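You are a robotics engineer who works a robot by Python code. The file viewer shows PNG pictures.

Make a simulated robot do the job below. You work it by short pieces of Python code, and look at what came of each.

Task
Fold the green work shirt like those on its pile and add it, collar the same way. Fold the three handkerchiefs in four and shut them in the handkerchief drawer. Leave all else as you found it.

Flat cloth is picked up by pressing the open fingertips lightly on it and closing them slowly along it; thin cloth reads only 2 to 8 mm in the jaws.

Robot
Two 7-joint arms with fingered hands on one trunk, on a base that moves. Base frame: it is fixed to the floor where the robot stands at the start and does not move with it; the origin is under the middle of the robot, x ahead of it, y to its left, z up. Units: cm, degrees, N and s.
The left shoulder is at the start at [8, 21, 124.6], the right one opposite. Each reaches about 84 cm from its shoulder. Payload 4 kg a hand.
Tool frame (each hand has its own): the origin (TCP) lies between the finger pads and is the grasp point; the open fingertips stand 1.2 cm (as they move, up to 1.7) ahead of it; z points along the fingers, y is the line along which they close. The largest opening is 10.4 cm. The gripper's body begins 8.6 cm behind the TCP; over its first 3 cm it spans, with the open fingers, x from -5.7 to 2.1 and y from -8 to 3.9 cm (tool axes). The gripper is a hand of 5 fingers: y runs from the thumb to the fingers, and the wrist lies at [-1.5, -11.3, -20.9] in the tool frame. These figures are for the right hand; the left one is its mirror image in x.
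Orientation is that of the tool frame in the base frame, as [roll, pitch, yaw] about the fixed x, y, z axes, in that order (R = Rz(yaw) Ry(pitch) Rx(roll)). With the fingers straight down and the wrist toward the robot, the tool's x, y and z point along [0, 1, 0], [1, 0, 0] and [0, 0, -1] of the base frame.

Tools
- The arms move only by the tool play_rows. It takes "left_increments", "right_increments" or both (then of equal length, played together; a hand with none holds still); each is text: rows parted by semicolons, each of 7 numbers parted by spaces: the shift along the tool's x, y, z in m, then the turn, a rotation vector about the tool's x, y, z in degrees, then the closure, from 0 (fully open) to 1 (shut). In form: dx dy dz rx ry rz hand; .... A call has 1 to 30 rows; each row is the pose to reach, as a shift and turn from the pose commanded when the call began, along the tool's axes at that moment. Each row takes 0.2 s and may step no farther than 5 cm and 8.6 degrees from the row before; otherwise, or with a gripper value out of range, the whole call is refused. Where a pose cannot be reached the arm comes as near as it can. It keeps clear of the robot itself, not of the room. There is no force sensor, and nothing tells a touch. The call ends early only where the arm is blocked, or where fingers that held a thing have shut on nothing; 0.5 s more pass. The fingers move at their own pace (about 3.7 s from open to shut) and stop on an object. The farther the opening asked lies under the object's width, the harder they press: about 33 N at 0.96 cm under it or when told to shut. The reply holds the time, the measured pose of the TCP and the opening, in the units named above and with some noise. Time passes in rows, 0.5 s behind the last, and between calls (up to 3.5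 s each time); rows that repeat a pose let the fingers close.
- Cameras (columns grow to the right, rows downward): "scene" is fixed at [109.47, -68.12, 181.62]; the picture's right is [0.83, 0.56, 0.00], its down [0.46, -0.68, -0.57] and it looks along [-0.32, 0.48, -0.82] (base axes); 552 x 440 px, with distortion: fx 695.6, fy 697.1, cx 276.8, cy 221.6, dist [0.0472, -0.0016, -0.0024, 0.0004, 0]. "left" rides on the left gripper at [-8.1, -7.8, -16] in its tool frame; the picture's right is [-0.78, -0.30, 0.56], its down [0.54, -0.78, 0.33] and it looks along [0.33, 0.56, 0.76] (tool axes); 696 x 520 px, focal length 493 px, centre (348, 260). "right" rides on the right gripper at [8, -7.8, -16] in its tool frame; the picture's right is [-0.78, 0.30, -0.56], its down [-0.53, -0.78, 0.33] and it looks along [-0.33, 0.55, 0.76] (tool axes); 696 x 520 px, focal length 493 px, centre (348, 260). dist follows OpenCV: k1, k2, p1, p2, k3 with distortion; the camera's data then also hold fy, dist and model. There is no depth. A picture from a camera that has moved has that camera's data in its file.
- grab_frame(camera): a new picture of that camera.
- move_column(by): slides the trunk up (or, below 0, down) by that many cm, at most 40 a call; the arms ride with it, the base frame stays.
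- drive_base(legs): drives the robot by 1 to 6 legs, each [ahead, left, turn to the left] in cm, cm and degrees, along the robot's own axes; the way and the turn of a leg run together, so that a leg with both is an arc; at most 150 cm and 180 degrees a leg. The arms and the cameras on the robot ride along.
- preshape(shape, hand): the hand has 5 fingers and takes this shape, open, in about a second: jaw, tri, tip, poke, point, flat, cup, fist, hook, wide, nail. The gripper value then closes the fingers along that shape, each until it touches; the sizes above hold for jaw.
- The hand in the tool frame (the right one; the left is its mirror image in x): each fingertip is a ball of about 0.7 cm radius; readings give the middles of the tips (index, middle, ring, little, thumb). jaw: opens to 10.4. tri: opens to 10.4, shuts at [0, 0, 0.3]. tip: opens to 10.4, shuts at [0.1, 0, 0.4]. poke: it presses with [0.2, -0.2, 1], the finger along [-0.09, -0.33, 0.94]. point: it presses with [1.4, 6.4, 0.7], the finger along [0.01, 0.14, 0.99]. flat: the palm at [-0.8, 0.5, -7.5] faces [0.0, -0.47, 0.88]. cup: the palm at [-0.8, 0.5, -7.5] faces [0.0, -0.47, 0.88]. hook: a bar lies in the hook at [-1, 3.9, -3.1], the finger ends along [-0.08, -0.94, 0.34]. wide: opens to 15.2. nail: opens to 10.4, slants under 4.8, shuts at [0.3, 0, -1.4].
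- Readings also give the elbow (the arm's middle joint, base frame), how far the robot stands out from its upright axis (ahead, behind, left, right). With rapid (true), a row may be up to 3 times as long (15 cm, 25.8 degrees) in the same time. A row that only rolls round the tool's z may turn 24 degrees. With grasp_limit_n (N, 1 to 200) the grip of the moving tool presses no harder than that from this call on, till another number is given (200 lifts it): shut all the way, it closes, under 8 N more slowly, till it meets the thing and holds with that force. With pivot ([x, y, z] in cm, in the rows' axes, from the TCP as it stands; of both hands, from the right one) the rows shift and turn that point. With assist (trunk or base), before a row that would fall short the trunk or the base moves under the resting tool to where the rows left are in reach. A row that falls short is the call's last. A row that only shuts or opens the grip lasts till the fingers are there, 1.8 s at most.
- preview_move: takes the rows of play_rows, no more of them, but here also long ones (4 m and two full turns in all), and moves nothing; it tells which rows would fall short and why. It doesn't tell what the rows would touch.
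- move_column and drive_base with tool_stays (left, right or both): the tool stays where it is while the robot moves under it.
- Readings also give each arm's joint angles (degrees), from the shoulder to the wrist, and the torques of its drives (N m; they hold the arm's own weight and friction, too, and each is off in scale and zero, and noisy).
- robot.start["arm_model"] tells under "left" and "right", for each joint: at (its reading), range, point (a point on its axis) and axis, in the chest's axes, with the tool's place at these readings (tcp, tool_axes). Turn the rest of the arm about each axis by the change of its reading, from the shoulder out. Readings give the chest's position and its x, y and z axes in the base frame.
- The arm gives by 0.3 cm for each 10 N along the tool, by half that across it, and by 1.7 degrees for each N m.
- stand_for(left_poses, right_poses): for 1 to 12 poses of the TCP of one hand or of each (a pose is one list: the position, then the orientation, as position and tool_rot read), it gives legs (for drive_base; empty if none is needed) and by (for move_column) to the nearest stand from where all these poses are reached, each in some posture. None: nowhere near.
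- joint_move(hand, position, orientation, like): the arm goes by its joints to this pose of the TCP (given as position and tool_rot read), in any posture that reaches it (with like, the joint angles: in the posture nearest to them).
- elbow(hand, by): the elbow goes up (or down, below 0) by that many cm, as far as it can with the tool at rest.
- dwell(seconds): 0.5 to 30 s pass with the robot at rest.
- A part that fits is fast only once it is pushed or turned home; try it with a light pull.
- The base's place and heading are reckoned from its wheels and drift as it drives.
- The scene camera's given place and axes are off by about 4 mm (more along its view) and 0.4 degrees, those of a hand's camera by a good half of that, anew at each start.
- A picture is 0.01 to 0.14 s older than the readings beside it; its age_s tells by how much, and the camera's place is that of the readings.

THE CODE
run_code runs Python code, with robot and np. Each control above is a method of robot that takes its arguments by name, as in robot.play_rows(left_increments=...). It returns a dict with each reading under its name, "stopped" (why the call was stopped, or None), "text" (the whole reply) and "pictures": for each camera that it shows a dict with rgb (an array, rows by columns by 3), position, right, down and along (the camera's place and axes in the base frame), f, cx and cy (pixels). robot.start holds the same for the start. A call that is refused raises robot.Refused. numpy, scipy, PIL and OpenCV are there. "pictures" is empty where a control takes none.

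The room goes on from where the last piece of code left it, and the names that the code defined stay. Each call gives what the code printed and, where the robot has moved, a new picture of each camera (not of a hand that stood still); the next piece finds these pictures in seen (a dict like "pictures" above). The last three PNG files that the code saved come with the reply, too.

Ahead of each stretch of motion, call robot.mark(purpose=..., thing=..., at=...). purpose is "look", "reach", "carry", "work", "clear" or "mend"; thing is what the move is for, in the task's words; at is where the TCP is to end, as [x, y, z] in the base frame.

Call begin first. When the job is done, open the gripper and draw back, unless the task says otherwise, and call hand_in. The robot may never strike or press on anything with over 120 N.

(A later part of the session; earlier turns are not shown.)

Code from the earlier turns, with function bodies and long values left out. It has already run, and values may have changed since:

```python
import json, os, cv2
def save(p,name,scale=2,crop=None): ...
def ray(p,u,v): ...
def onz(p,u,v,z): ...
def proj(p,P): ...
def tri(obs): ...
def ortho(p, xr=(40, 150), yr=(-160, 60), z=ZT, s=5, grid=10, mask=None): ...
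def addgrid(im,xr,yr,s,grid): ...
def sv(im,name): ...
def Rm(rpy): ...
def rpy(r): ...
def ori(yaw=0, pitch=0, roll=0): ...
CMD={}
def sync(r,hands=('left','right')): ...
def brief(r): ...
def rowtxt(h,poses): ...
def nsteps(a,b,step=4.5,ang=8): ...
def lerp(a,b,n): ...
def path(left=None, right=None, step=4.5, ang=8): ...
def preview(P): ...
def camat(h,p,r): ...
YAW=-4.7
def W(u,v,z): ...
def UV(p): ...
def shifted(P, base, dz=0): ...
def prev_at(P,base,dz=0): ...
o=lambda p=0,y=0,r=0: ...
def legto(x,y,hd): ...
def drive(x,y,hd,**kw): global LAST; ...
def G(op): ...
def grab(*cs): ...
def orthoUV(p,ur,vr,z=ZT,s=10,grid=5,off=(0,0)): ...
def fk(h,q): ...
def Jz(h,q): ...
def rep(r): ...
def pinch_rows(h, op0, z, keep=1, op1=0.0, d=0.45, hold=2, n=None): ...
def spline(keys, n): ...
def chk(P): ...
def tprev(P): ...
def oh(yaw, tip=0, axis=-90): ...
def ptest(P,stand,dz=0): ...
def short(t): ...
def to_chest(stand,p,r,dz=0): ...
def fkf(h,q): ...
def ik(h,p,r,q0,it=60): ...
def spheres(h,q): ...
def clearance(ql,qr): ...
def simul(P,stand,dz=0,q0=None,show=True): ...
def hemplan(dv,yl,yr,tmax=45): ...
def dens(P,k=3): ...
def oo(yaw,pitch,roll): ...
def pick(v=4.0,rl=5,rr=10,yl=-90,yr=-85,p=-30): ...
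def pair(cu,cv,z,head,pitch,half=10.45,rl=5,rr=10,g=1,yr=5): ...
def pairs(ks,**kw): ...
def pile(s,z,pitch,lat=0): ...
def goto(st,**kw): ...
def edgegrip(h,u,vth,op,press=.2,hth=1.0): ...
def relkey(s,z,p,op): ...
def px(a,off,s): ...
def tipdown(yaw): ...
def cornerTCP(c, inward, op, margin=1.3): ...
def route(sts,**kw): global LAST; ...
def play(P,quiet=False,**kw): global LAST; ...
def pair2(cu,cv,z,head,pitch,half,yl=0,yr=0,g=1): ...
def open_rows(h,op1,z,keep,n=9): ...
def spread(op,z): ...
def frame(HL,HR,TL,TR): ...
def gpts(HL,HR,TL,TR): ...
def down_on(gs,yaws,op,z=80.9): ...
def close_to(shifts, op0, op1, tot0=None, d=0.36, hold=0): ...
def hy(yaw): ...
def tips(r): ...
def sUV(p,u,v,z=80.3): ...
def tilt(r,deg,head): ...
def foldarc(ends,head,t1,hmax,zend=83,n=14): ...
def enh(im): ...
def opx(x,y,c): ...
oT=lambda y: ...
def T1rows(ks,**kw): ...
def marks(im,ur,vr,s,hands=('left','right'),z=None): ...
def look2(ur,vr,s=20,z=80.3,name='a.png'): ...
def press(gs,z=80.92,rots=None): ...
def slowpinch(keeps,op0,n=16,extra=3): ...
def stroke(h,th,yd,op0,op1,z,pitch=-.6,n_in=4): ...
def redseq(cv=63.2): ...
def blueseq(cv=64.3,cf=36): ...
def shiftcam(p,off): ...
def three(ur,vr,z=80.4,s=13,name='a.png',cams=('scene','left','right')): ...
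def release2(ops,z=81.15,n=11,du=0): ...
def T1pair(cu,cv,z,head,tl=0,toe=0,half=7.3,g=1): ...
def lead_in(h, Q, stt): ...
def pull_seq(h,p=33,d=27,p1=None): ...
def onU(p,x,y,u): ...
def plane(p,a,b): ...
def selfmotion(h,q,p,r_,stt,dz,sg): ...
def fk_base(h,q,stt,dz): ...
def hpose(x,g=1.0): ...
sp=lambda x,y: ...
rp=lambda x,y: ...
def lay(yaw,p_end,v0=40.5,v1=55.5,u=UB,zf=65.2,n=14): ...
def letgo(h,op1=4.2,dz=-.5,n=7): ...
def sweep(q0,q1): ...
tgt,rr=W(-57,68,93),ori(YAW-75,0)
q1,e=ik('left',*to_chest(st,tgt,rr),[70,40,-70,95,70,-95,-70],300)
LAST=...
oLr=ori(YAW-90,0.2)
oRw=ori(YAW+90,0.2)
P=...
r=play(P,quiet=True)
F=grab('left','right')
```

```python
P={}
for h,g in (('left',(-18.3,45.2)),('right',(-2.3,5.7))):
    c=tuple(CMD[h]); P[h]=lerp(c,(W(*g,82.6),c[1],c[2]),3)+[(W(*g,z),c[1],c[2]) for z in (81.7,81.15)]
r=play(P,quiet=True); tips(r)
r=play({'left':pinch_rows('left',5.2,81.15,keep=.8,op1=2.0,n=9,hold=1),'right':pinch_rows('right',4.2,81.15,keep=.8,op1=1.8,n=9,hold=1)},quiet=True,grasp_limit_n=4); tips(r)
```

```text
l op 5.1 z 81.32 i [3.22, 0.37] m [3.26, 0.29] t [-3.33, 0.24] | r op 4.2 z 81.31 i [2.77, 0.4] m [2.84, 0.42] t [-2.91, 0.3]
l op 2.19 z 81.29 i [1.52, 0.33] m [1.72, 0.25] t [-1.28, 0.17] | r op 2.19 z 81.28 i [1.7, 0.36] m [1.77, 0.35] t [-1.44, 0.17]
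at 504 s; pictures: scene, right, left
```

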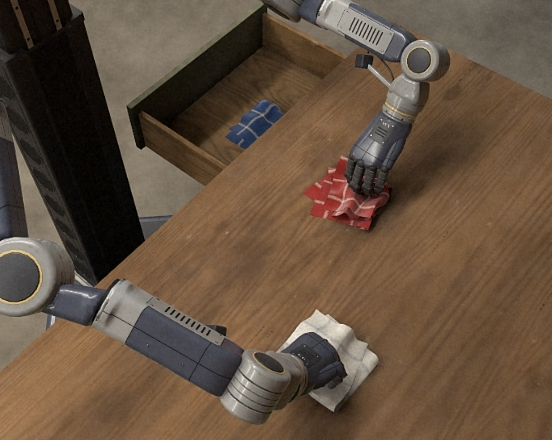

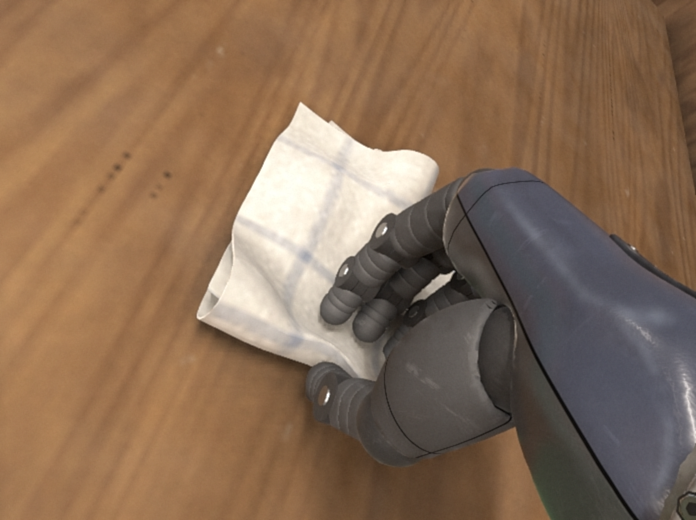

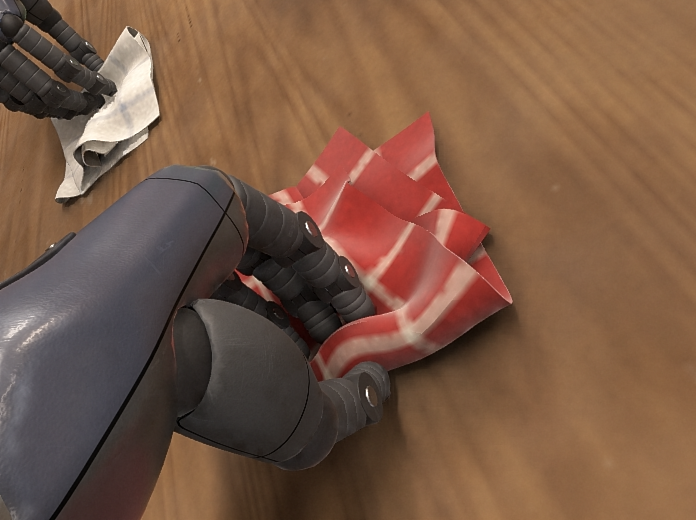

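```python
r=play({'left':pinch_rows('left',2.0,81.15,keep=.8,op1=0,n=7,hold=4),'right':pinch_rows('right',1.8,81.15,keep=.8,op1=0,n=7,hold=4)},quiet=True,grasp_limit_n=6); tips(r)
```

```text
l op 1.38 z 81.29 i [1.1, 0.24] m [1.34, 0.31] t [-0.98, 0.19] | r op 0.51 z 81.35 i [0.95, 0.38] m [0.93, 0.43] t [-0.71, 0.2]
at 507 s; pictures: scene, right, left
```

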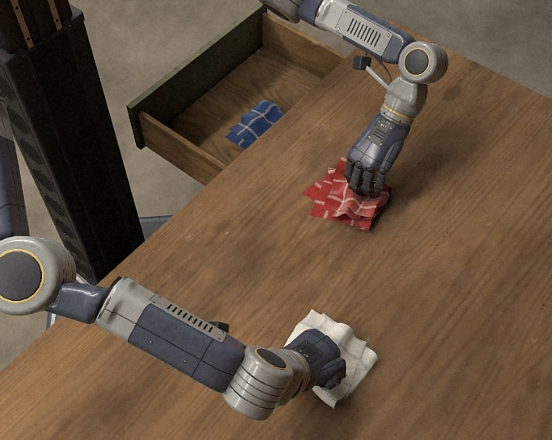

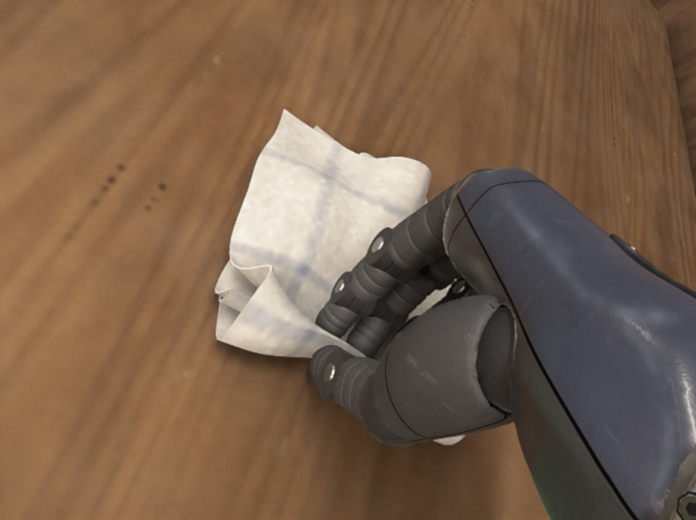

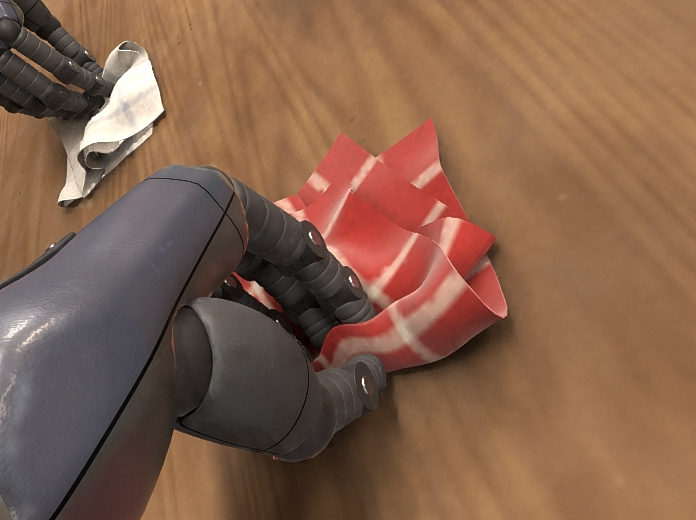

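```python
robot.mark(purpose='carry',thing='red and white handkerchiefs, into the drawer',at=W(-62,56,67.5).round(1).tolist())
P={h:[(CMD[h][0]+[0,0,dz],CMD[h][1],1.0) for dz in (0.1,0.25,0.5,1.0,2,3.5)] for h in ('left','right')}
r=play(P,quiet=True,grasp_limit_n=8); tips(r)
```

```text
l op 1.08 z 84.66 i [1.04, 0.28] m [1.1, 0.36] t [-0.58, 0.09] | r op 0.54 z 84.61 i [0.89, 0.38] m [0.85, 0.31] t [-0.54, 0.18]
at 509 s; pictures: scene, right, left
```

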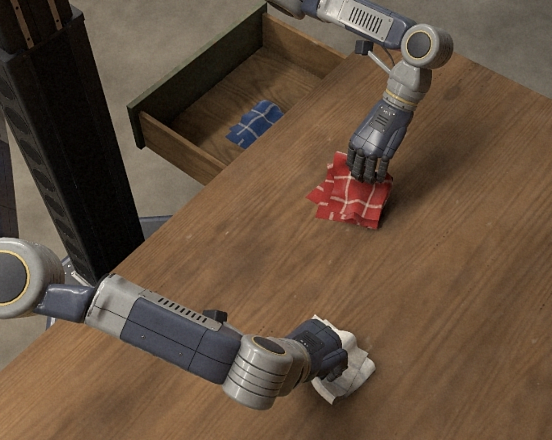

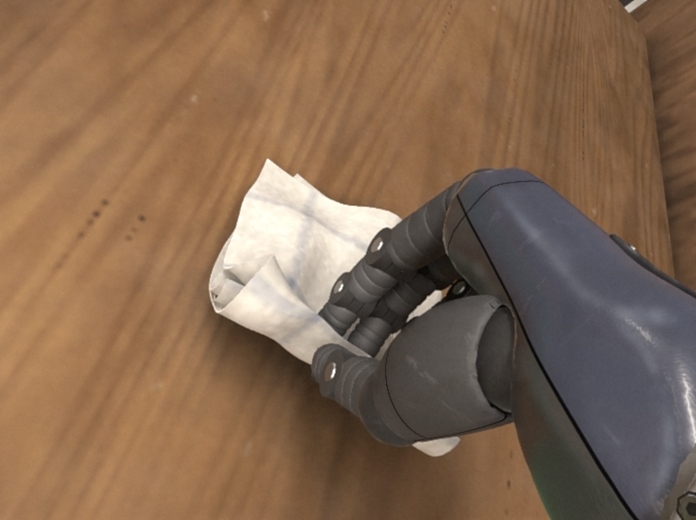

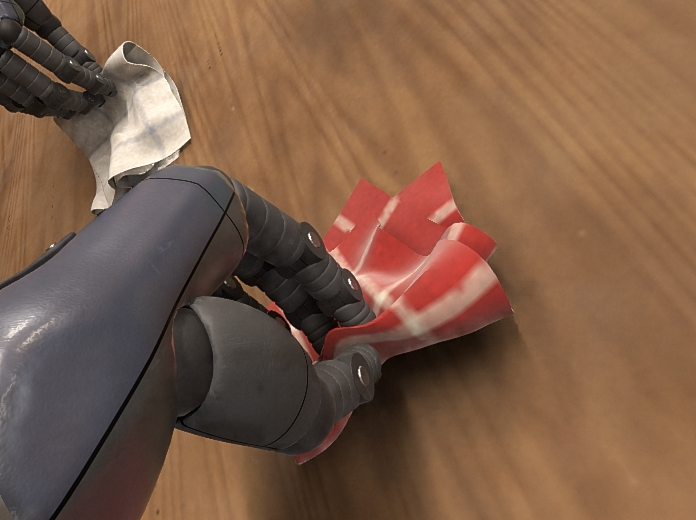

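```python
pl=UV(CMD['left'][0]); pr=UV(CMD['right'][0])
kl=spline([(*pl,84.65),(pl[0],pl[1]-.5,90),(pl[0],pl[1]-2,95),(-18,39,97)],8); kr=spline([(*pr,84.65),(pr[0]-.5,pr[1],90),(-8,4,95.5),(-17,-3,97)],8)
P={'left':[(W(*x),oLr,1.0) for x in kl],'right':[(W(*x),oRw,1.0) for x in kr]}
chk(P); assert tprev(P); r=play(P,quiet=True); tips(r)
def lay2(h,v0,v1,u,p_end=-25,zf=65.1,n=14):
    yaw=-90 if h=='left' else 90
    k=spline([(v0,zf+15,0),(v0+.12*(v1-v0),zf+11.8,0),(v0+.42*(v1-v0),zf+8.3,.3),(v0+.74*(v1-v0),zf+4.8,.7),(v1,zf+2.3,1)],n)
    return [(W(u,v,z),ori(YAW+yaw,p_end*t),1.0) for v,z,t in k]
for stt in [(-102,53,0),(-106,53,0)]:
    b=lambda h:lead_in(h,None,stt)
    Ql={'left':lerp(b('left'),(W(-61.5,69.5,84),oLr,1),5)+lay2('left',69.5,56.5,-61.5)}
    Qr={'right':lerp(b('right'),(W(-61.5,37,84),oRw,1),5)+lay2('right',37,50,-61.5)}
    print(stt,short(ptest(Ql,stt)),short(ptest(Qr,stt)))
```

```text
left max step 2.11 max turn 0.0 min z 86.62
right max step 4.62 max turn 0.0 min z 86.56
l op 0.54 z 96.98 i [0.98, 0.45] m [0.91, 0.31] t [-0.63, 0.21] | r op 0.54 z 96.96 i [0.89, 0.38] m [0.85, 0.31] t [-0.54, 0.18]
(-102, 53, 0) OK OK
(-106, 53, 0) OK OK
at 512 s; pictures: scene, right, left
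```

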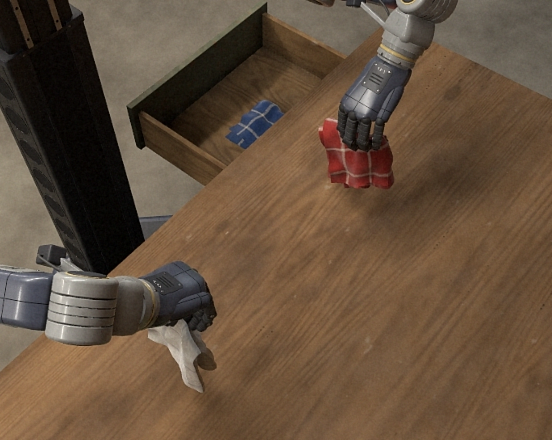

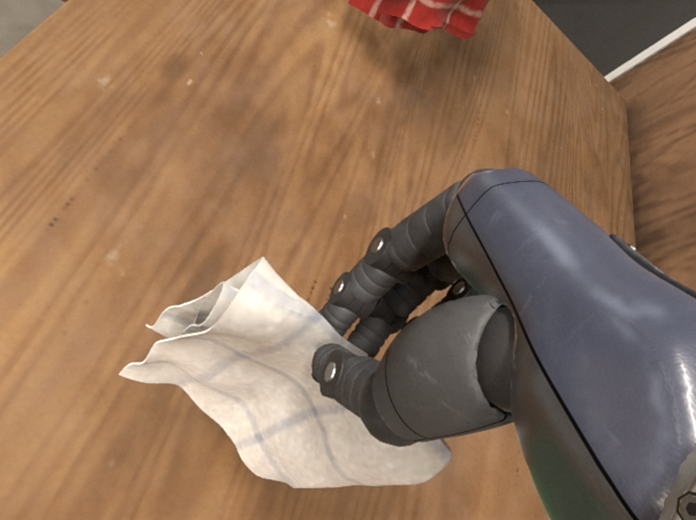

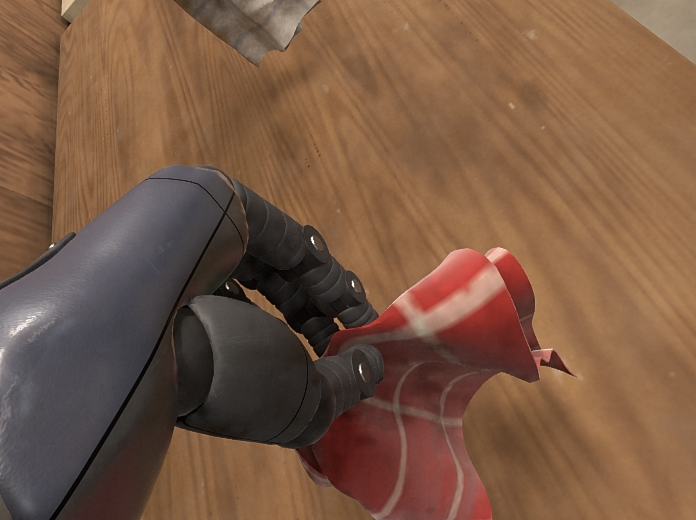

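```python
r=route([(-85,20,0),(-104,53,0)])
st=(*UV(LAST['robot x, y, heading']),LAST['robot x, y, heading'][2]-YAW); print({h:(UV(CMD[h][0]),CMD[h][0][2],CMD[h][2]) for h in CMD})
F=grab('scene','left','right'); FB=F
sv(np.hstack([orthoUV(F[c],(-74,-36),(28,78),z=65.1,s=14) for c in ('left','right')]),'a.png')
```

```text
t 516.0 stopped None base [-8.99, 26.48, -5.1] chest [-8.82, 26.51, 124.48]
  left [35.27, 44.03, 97.01] [179.6, -0.2, -5.2] open 0.54 q [59.2, 50.8, -62.2, 93.3, 84.8, -99.7, -64.3] elb [12.7, 66.0, 104.8]
  right [32.34, 2.1, 97.03] [179.7, 0.1, 174.6] open 0.54 q [63.1, 68.0, -82.0, 92.0, 101.4, -81.2, -64.3] elb [5.4, -21.6, 113.0]
stand [-104.18   54.13] -0.4
{'left': (array([-61.5 ,  75.24]), np.float64(97.01), 1.0), 'right': (array([-60.99,  33.21]), np.float64(97.03), 1.0)}
at 516 s; pictures: scene, right, left, a.png
```

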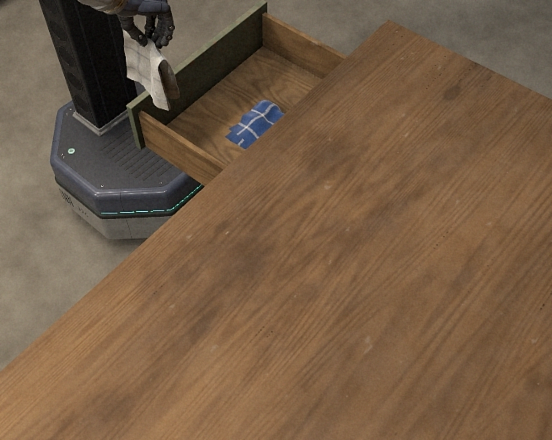

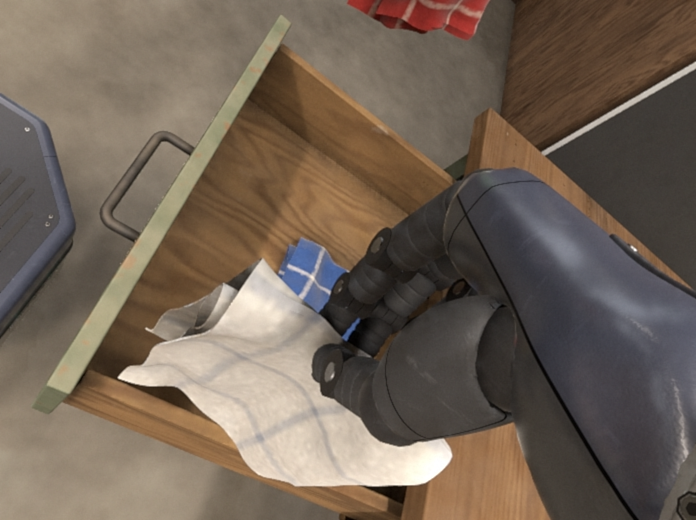

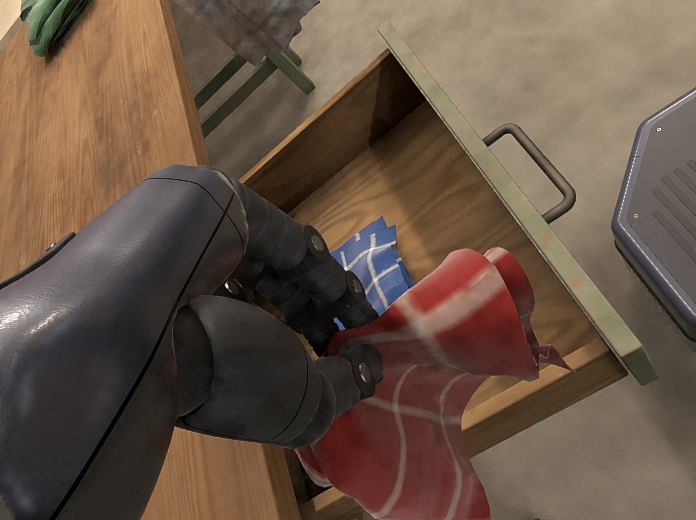

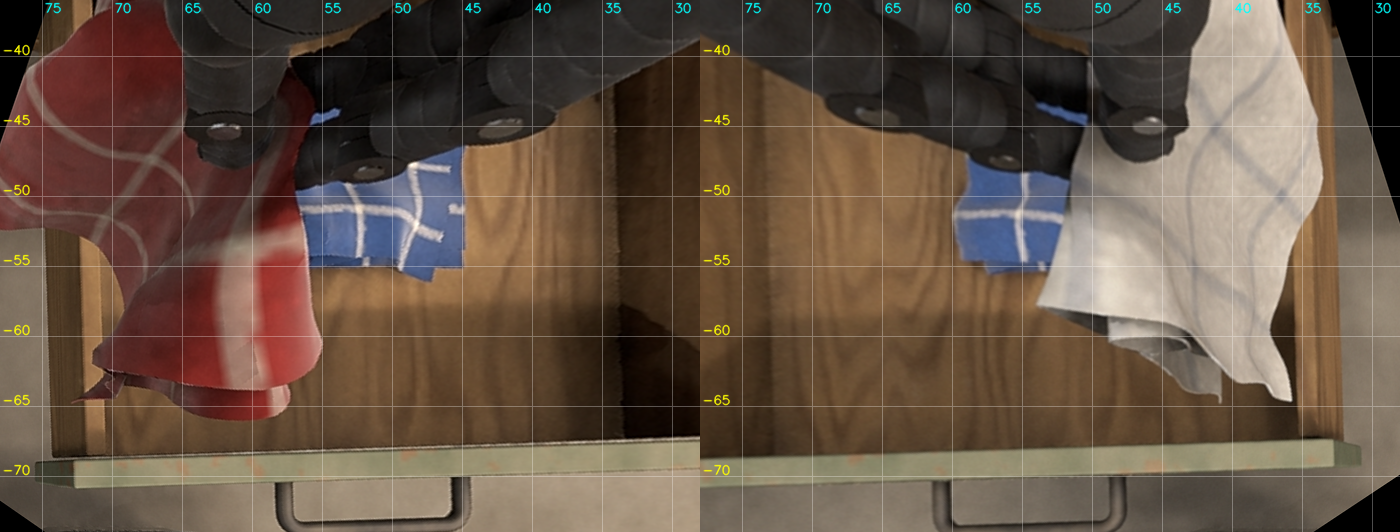

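```python
robot.mark(purpose='carry',thing='red handkerchief, into the drawer',at=W(-60.8,54.8,67.5).round(1).tolist())
k=spline([(-61.5,75.2,97),(-61.1,70.5,93),(-60.8,68,87),(-60.8,67.5,81.8)],7)
rows=[(W(*x),oLr,1.0) for x in k]+lay2('left',67.5,54.8,-60.8,n=15)
chk({'left':rows}); assert tprev({'left':rows}); r=play({'left':rows},quiet=True); tips(r)
F=grab('scene','left','right'); save(F['scene'],'a.png',6,(140,0,340,170)); sv(F['right']['rgb'],'b.png')
```

```text
left max step 2.86 max turn 2.75 min z 67.4
l op 0.54 z 67.36 i [0.98, 0.45] m [1.0, 0.33] t [-0.63, 0.21] | r op 0.54 z 96.96 i [0.89, 0.38] m [0.85, 0.31] t [-0.54, 0.18]
at 522 s; pictures: scene, left, a.png, b.png
```

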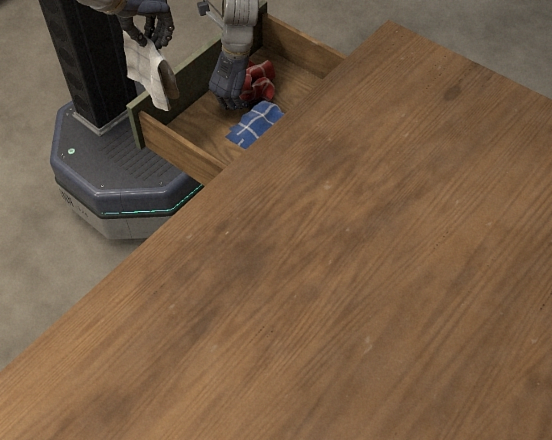

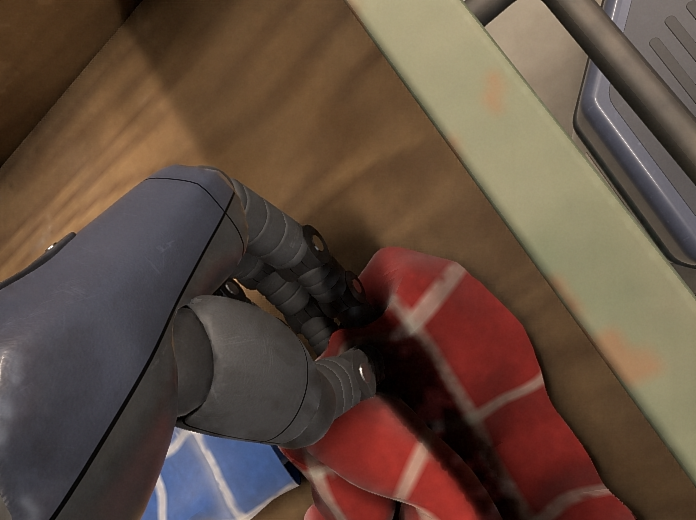

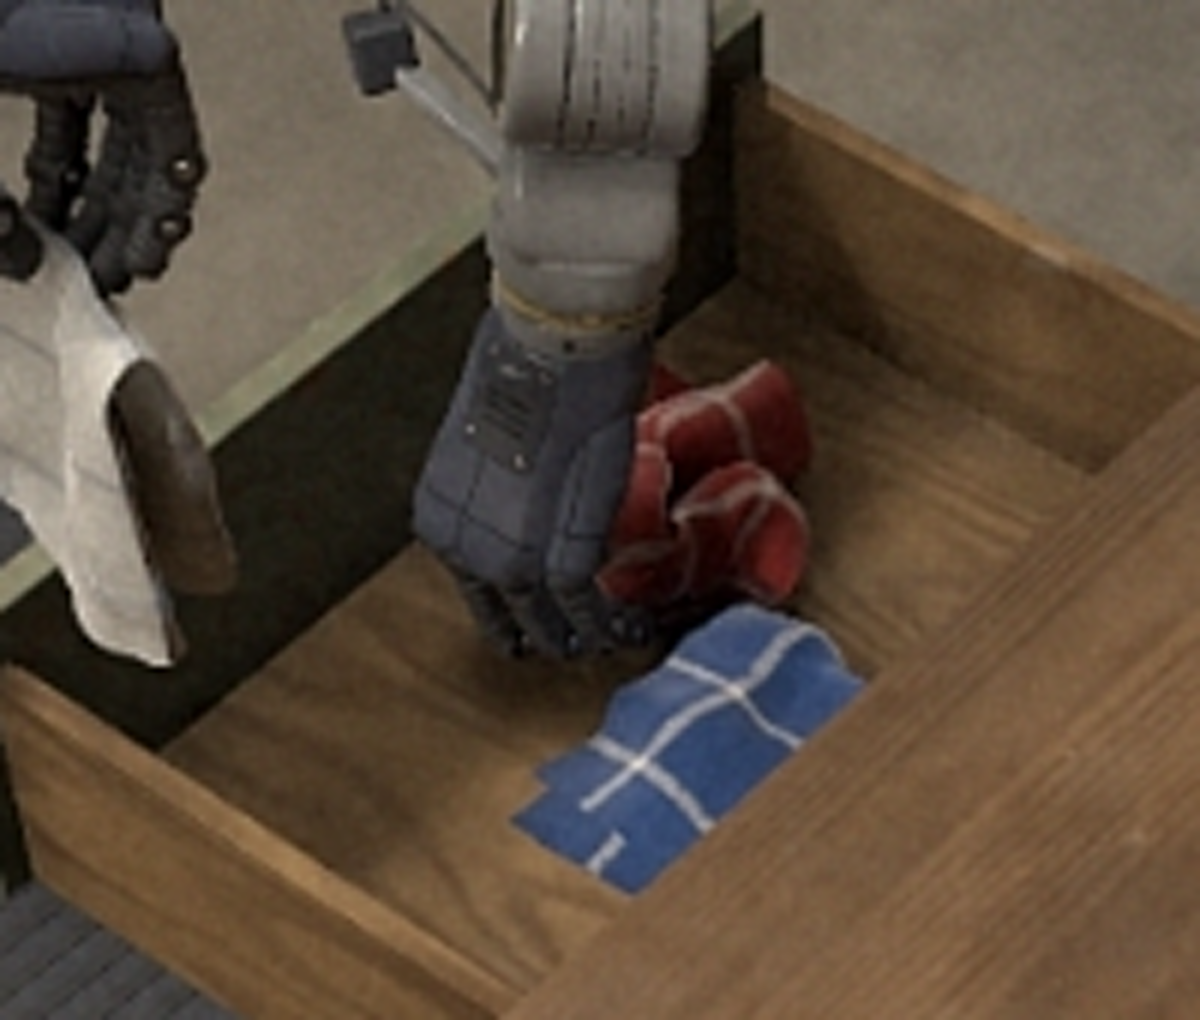

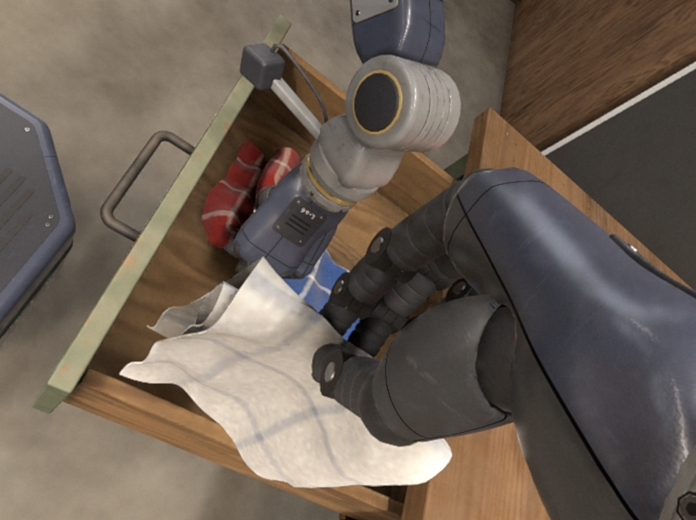

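```python
Fs=[grab('scene')['scene']['rgb'].astype('f4') for _ in range(6)]; m=np.mean(Fs,0)
im=np.clip((m[45:125,215:300]/255)**.7*290,0,255).astype('u1'); sv(cv2.resize(im,None,fx=11,fy=11,interpolation=cv2.INTER_CUBIC),'a.png')
im=np.clip((F['left']['rgb'][220:520,230:660]/255)**.6*290,0,255).astype('u1'); sv(cv2.resize(im,None,fx=2.5,fy=2.5,interpolation=cv2.INTER_CUBIC),'b.png')
```

```text
at 522 s; pictures: a.png, b.png
```

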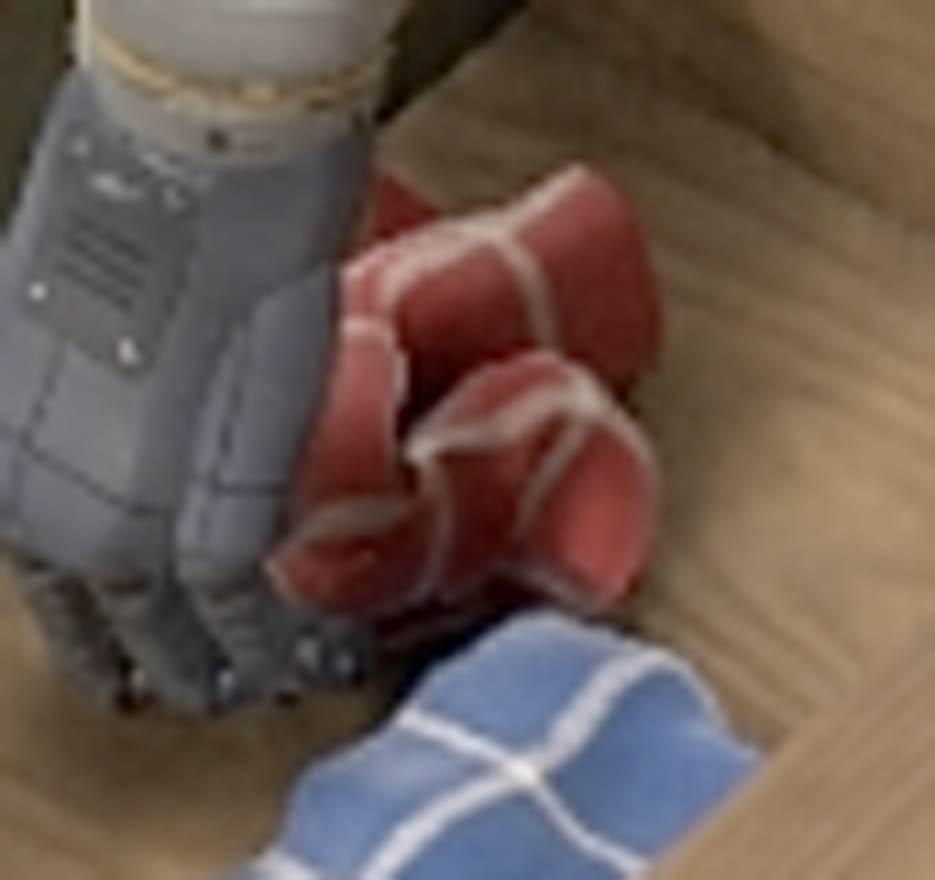

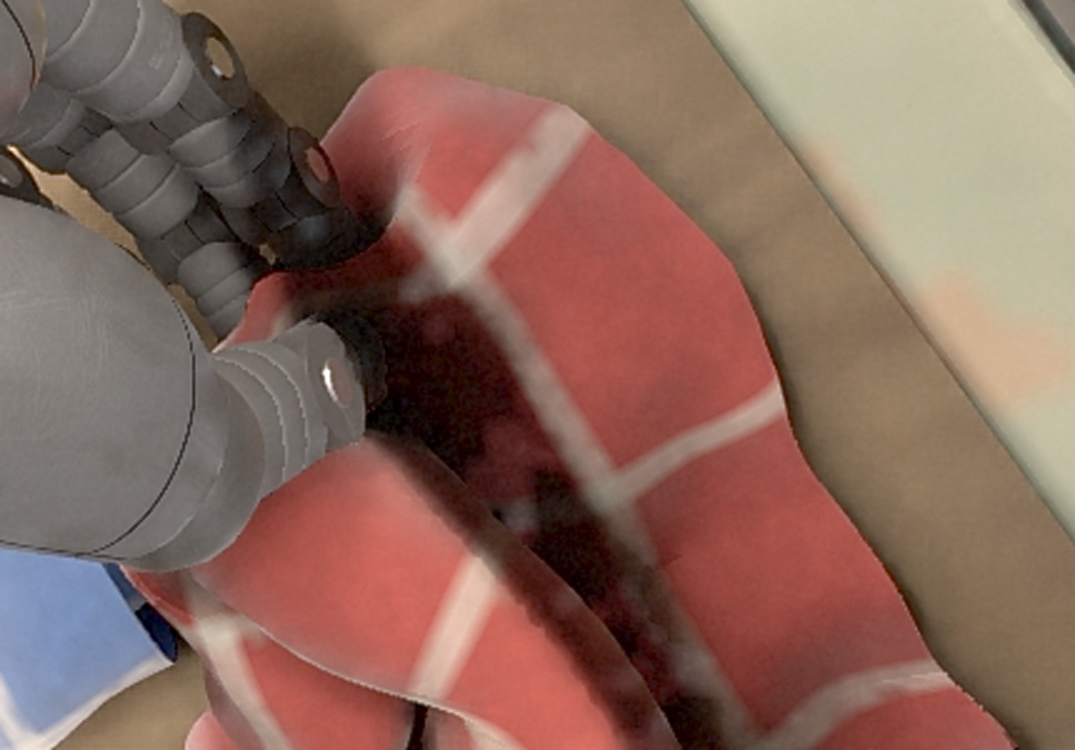

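```python
sv(np.hstack([cv2.resize(FB['left']['rgb'][10:90,350:430],None,fx=6,fy=6),cv2.resize(FB['right']['rgb'][345:425,25:105],None,fx=6,fy=6)]),'a.png')
sv(np.hstack([cv2.resize(FB['left']['rgb'][315:395,585:665],None,fx=6,fy=6),cv2.resize(FB['right']['rgb'][5:85,245:325],None,fx=6,fy=6)]),'b.png')
```

```text
at 522 s; pictures: a.png, b.png
```

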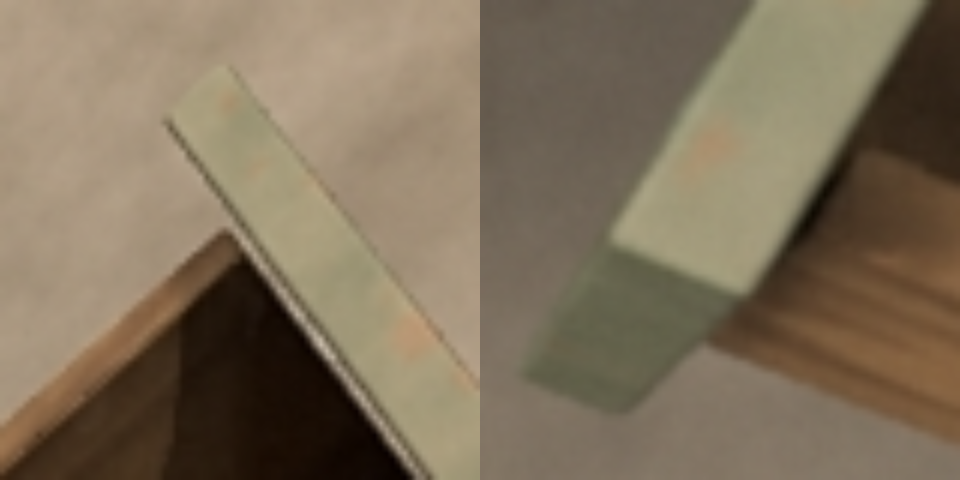

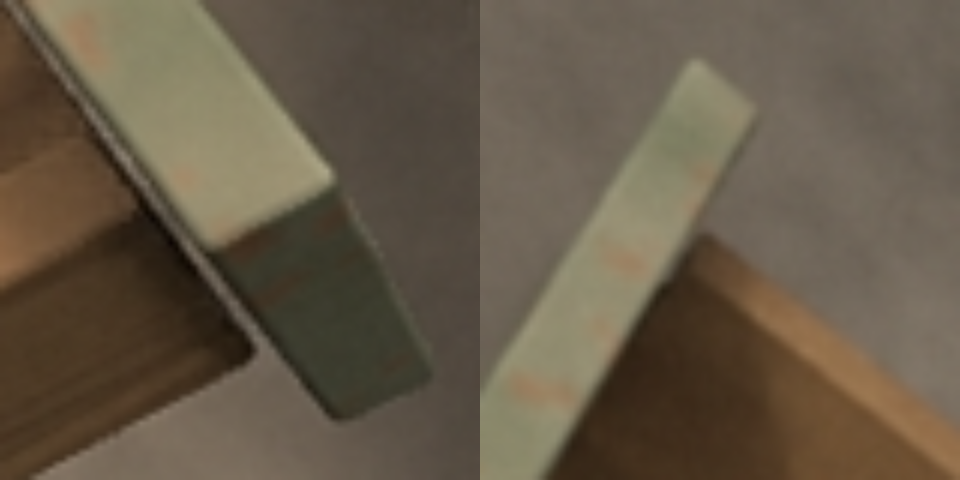

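```python
f=lambda x0,y0,x,y:(x0+x/6-.42,y0+y/6-.42)
for nm,a,b in [('R wall top inner',f(350,10,247,258),f(25,345,858-480,150)),('R wall top outer',f(350,10,228,231),f(25,345,808-480,240)),('R panel inner top',f(350,10,164,120),f(25,345,745-480,297)),
               ('L wall top inner',f(585,315,83,135),f(245,5,672-480,277)),('L wall top outer',f(585,315,140,205),f(245,5,705-480,236)),('L panel inner top',f(585,315,215,252),f(245,5,757-480,106))]:
    X,e=tri([(FB['left'],*a),(FB['right'],*b)]); print(nm,UV(X),X[2],e)
robot.mark(purpose='mend',thing='red handkerchief, lay it again',at=W(-60.8,59,67.5).round(1).tolist())
k=spline([(54.8,67.4,-25),(56.5,73,-15),(61,81,-5),(69,87,0),(77.5,87,0),(80.5,80.5,0)],16)
rows=[(W(-60.8,v,z),ori(YAW-90,p),1.0) for v,z,p in k]
chk({'left':rows}); assert tprev({'left':rows}); r=play({'left':rows},quiet=True); tips(r)
F=grab('scene','left','right'); sv(F['right']['rgb'],'b.png')
```

```text
R wall top inner [-67.47  33.22] 74.3 [0.1 0.1]
R wall top outer [-67.42  32.12] 74.25 [0.08 0.08]
R panel inner top [-67.71  30.99] 76.35 [0.11 0.11]
L wall top inner [-68.73  72.84] 73.88 [0.14 0.14]
L wall top outer [-68.74  73.95] 74.24 [0.05 0.05]
L panel inner top [-69.21  75.23] 76.32 [0.11 0.11]
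left max step 3.18 max turn 3.32 min z 68.95
l op 0.54 z 80.52 i [0.98, 0.45] m [0.94, 0.27] t [-0.63, 0.21] | r op 0.54 z 96.98 i [0.89, 0.38] m [0.85, 0.31] t [-0.54, 0.18]
at 526 s; pictures: scene, left, b.png
```

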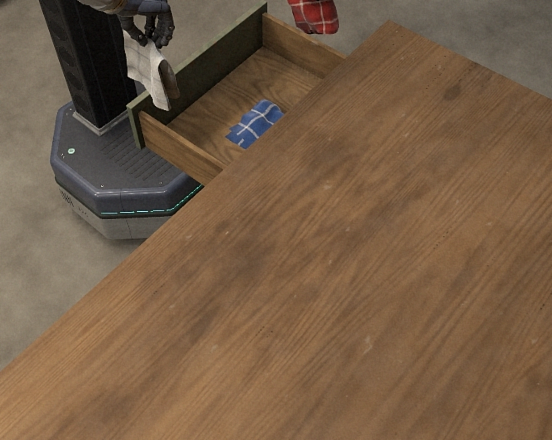

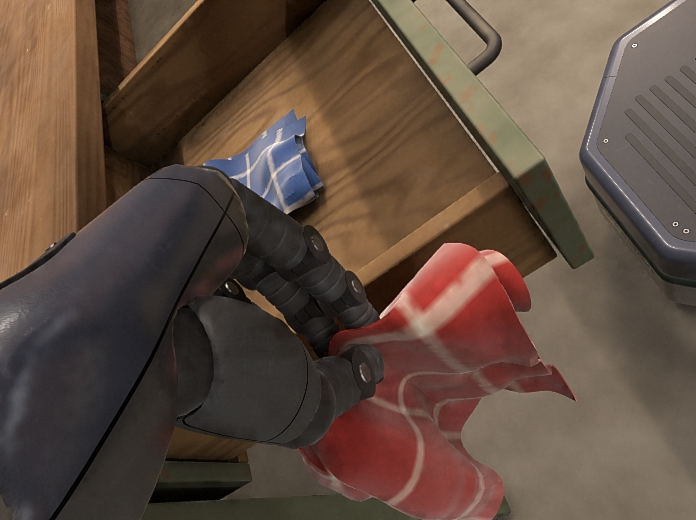

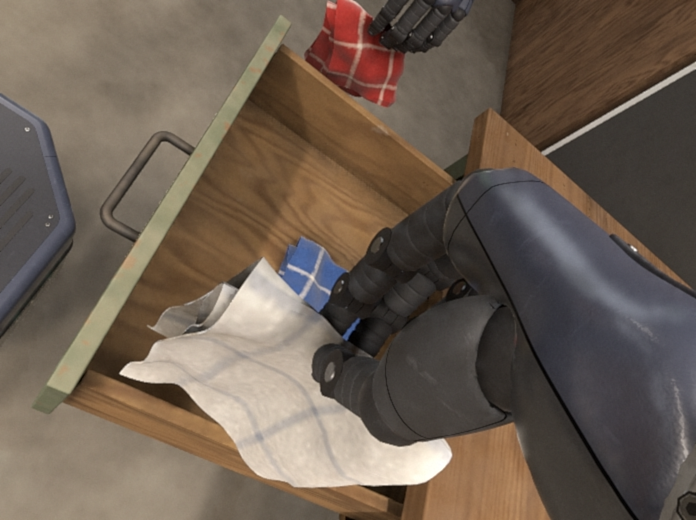

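```python
robot.mark(purpose='carry',thing='red handkerchief, into the drawer',at=W(-61,58.5,67.3).round(1).tolist())
k=spline([(80.5,80.5,0),(77,78.2,0),(73,77.1,0),(69,75.2,-4),(65.3,72.3,-12),(61.8,69.3,-20),(58.5,67.3,-25)],20)
rows=[(W(-60.8,v,z),ori(YAW-90,p),1.0) for v,z,p in k]
chk({'left':rows}); assert tprev({'left':rows}); r=play({'left':rows},quiet=True); tips(r)
def szoom(box=(215,35,310,125),name='a.png',s=10):
    m=np.mean([grab('scene')['scene']['rgb'].astype('f4') for _ in range(5)],0); x0,y0,x1,y1=box
    im=np.clip((m[y0:y1,x0:x1]/255)**.7*290,0,255).astype('u1'); sv(cv2.resize(im,None,fx=s,fy=s,interpolation=cv2.INTER_CUBIC),name)
szoom(); F=grab('right'); save(F['right'],'b.png',3,(170,60,420,300))
```

```text
left max step 1.44 max turn 2.62 min z 67.3
l op 0.57 z 67.25 i [0.98, 0.45] m [0.94, 0.27] t [-0.63, 0.21] | r op 0.54 z 96.97 i [0.89, 0.38] m [0.85, 0.31] t [-0.54, 0.18]
at 531 s; pictures: scene, left, a.png, b.png
```

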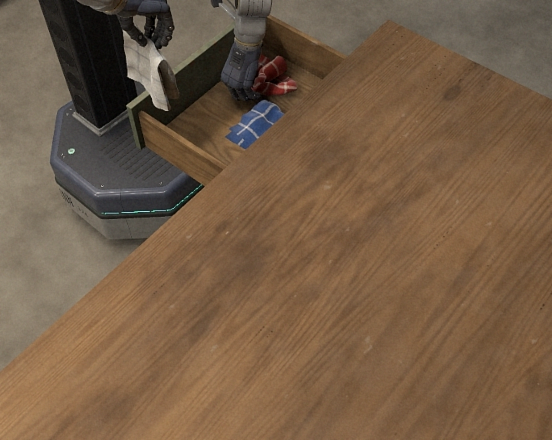

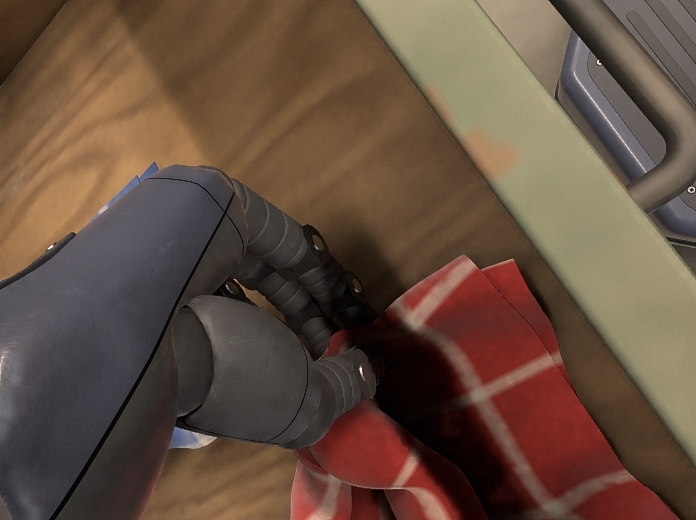

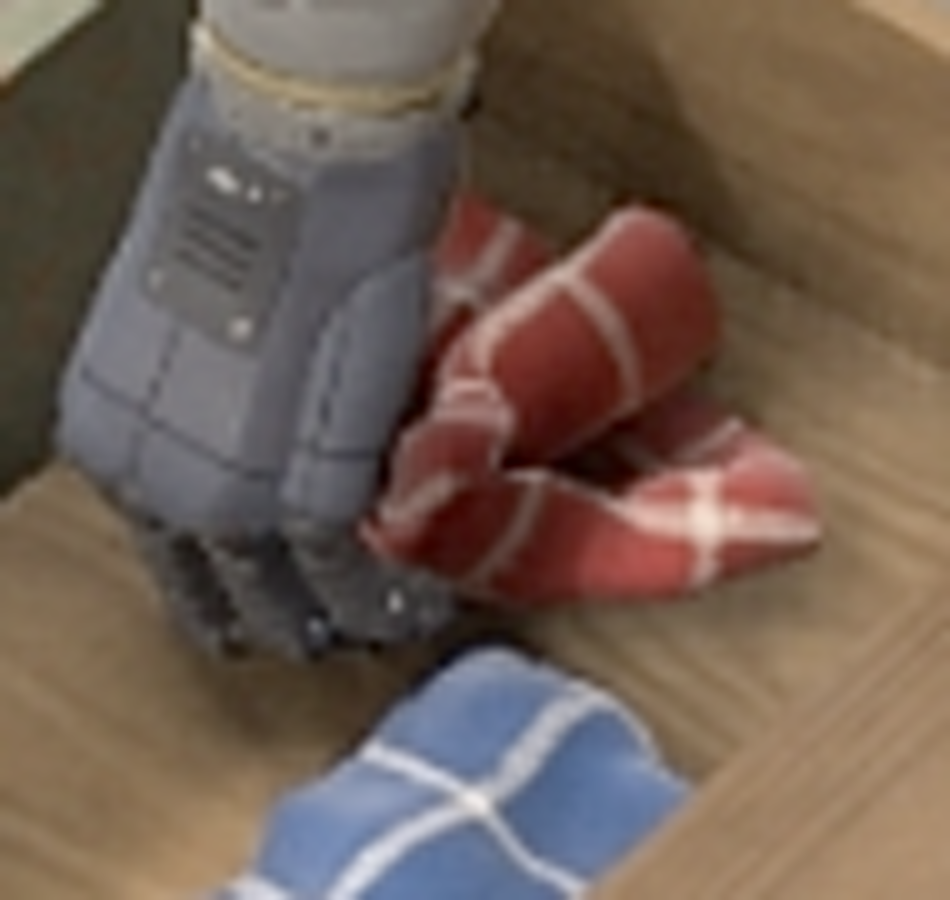

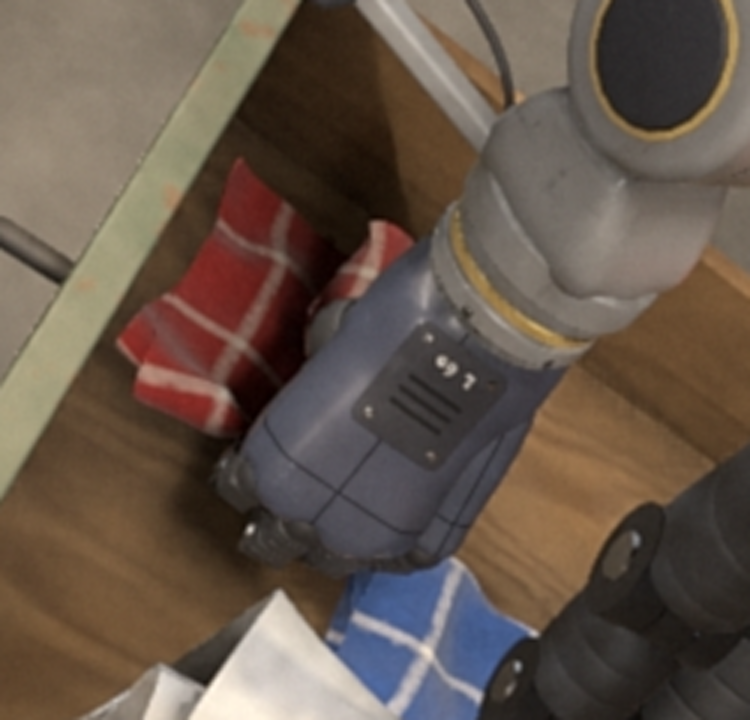

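```python
robot.mark(purpose='clear',thing='red handkerchief',at=W(-60,62,78).round(1).tolist())
rows=letgo('left',dz=-.3); p,r_,g=rows[-1]
k1=(p+[0,0,4],r_,g); k2=(W(-59.5,64,78),ori(YAW-90,-6),g)
rows+=lerp(rows[-1],k1,3)+lerp(k1,k2,4)
assert tprev({'left':rows}); r=play({'left':rows},quiet=True); tips(r)
szoom(); F=grab('right','left'); save(F['right'],'b.png',3,(170,60,420,300))
```

```text
l op 4.08 z 78.01 i [2.94, 0.39] m [2.83, 0.34] t [-2.75, 0.34] | r op 0.54 z 96.98 i [0.89, 0.38] m [0.85, 0.31] t [-0.54, 0.18]
at 535 s; pictures: scene, left, a.png, b.png
```

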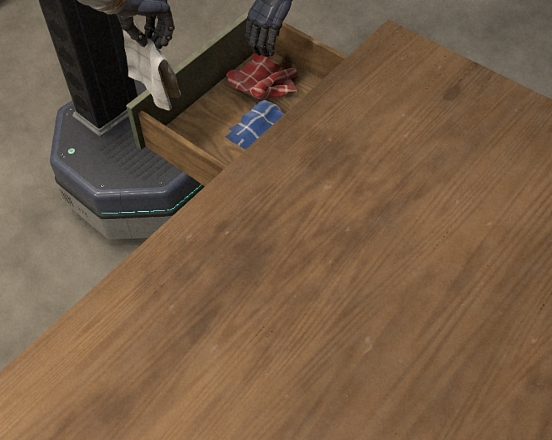

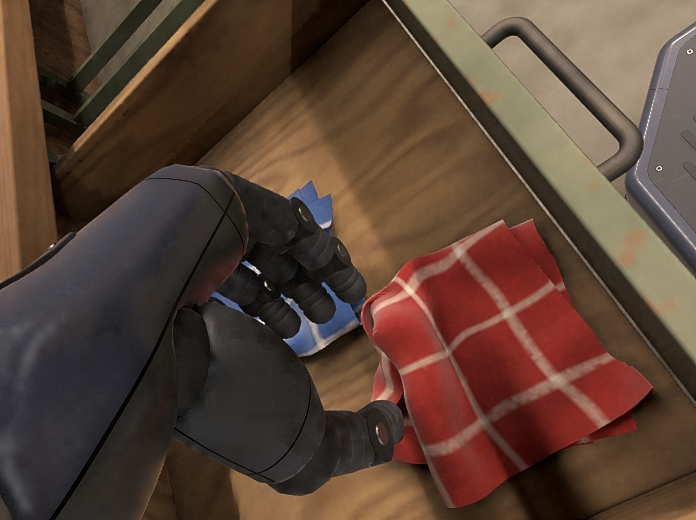

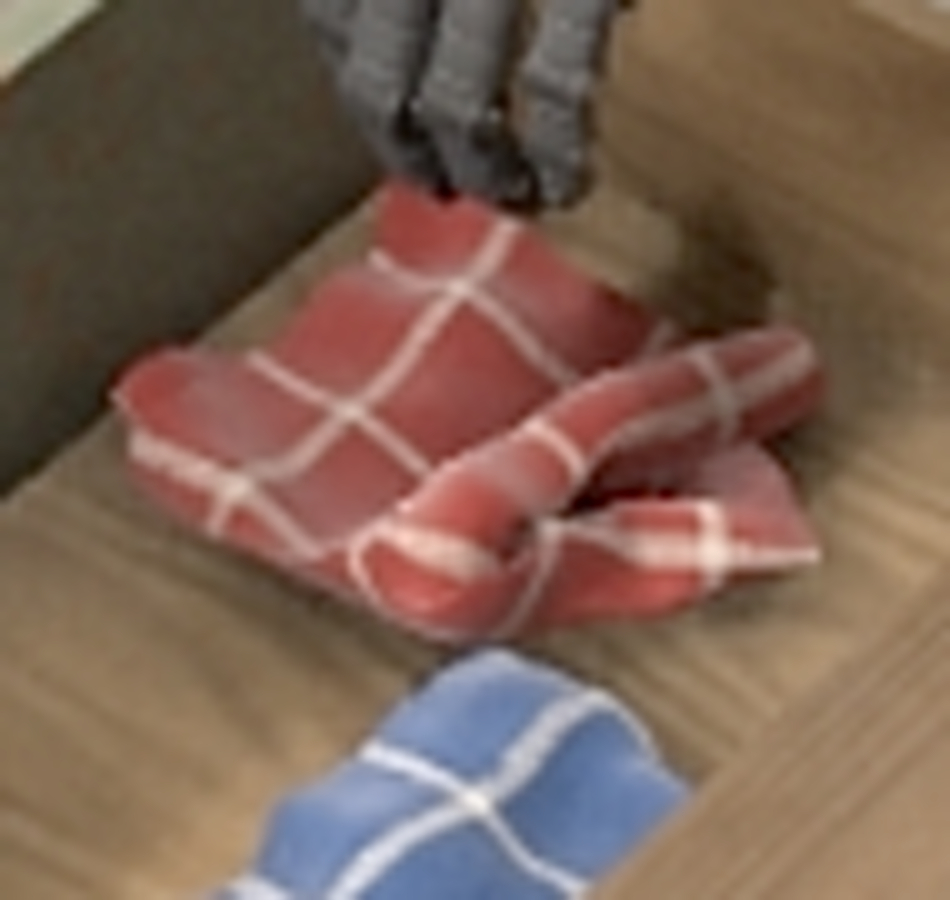

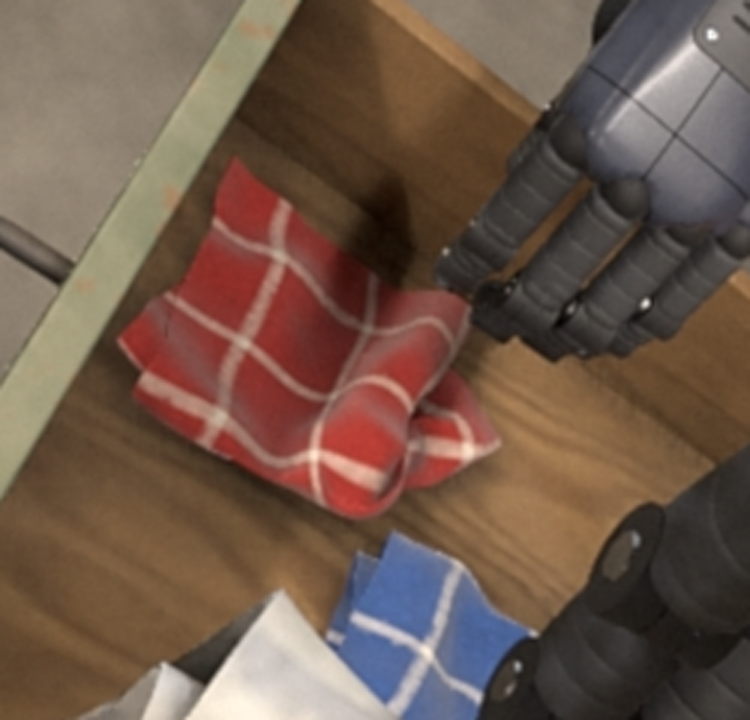

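```python
S=grab('scene')['scene']; 
OFF=np.array([-3.2,1.9]); Sc=shiftcam(S,OFF)
sp=lambda x,y:(215+x/10-.45,35+y/10-.45); rp=lambda x,y:(170+x/3-.33,60+y/3-.33)
for nm,l,r_,s_ in [('near cross 1',(557,379),(277,254),(460,288)),('near cross 2',(509,311),(244,343),(350,410)),('near cross 3',(459,249),(218,415),(233,487)),('mid cross 1',(483,420),(366,328),None),('mid cross 2',(447,350),(331,398),None),('mid cross 3',(403,285),(316,455),None),('top near corner',(653,387),(235,158),(390,178)),('top far corner',(453,507),(470,295),(800,330)),('low far corner',None,(500,444),(820,552)),('low cross',None,(467,453),(712,550))]:
    obs=[]
    if l: obs.append((F['left'],*l))
    if r_: obs.append((F['right'],*rp(*r_)))
    if s_ and not l: obs.append((Sc,*sp(*s_)))
    X,e=tri(obs); print(nm,UV(X),X[2],e)
sv(np.hstack([orthoUV(F[c],(-72,-46),(50,76),z=66.5,s=26) for c in ('left','right')]),'a.png')
```

```text
near cross 1 [-64.06  66.85] 66.18 [0.15 0.15]
near cross 2 [-63.53  62.36] 65.78 [0.01 0.01]
near cross 3 [-63.11  57.92] 66.97 [0.09 0.09]
mid cross 1 [-59.31  66.97] 65.58 [0.16 0.16]
mid cross 2 [-59.34  62.58] 65.83 [0.15 0.15]
mid cross 3 [-59.27  58.32] 67.84 [0.15 0.15]
top near corner [-67.6   69.09] 66.85 [0.02 0.02]
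top far corner [-56.33  70.3 ] 67.53 [0.18 0.18]
low far corner [-51.87  66.46] 65.63 [0.38 0.38]
low cross [-53.38  64.28] 66.45 [0.38 0.38]
at 535 s; pictures: a.png
```

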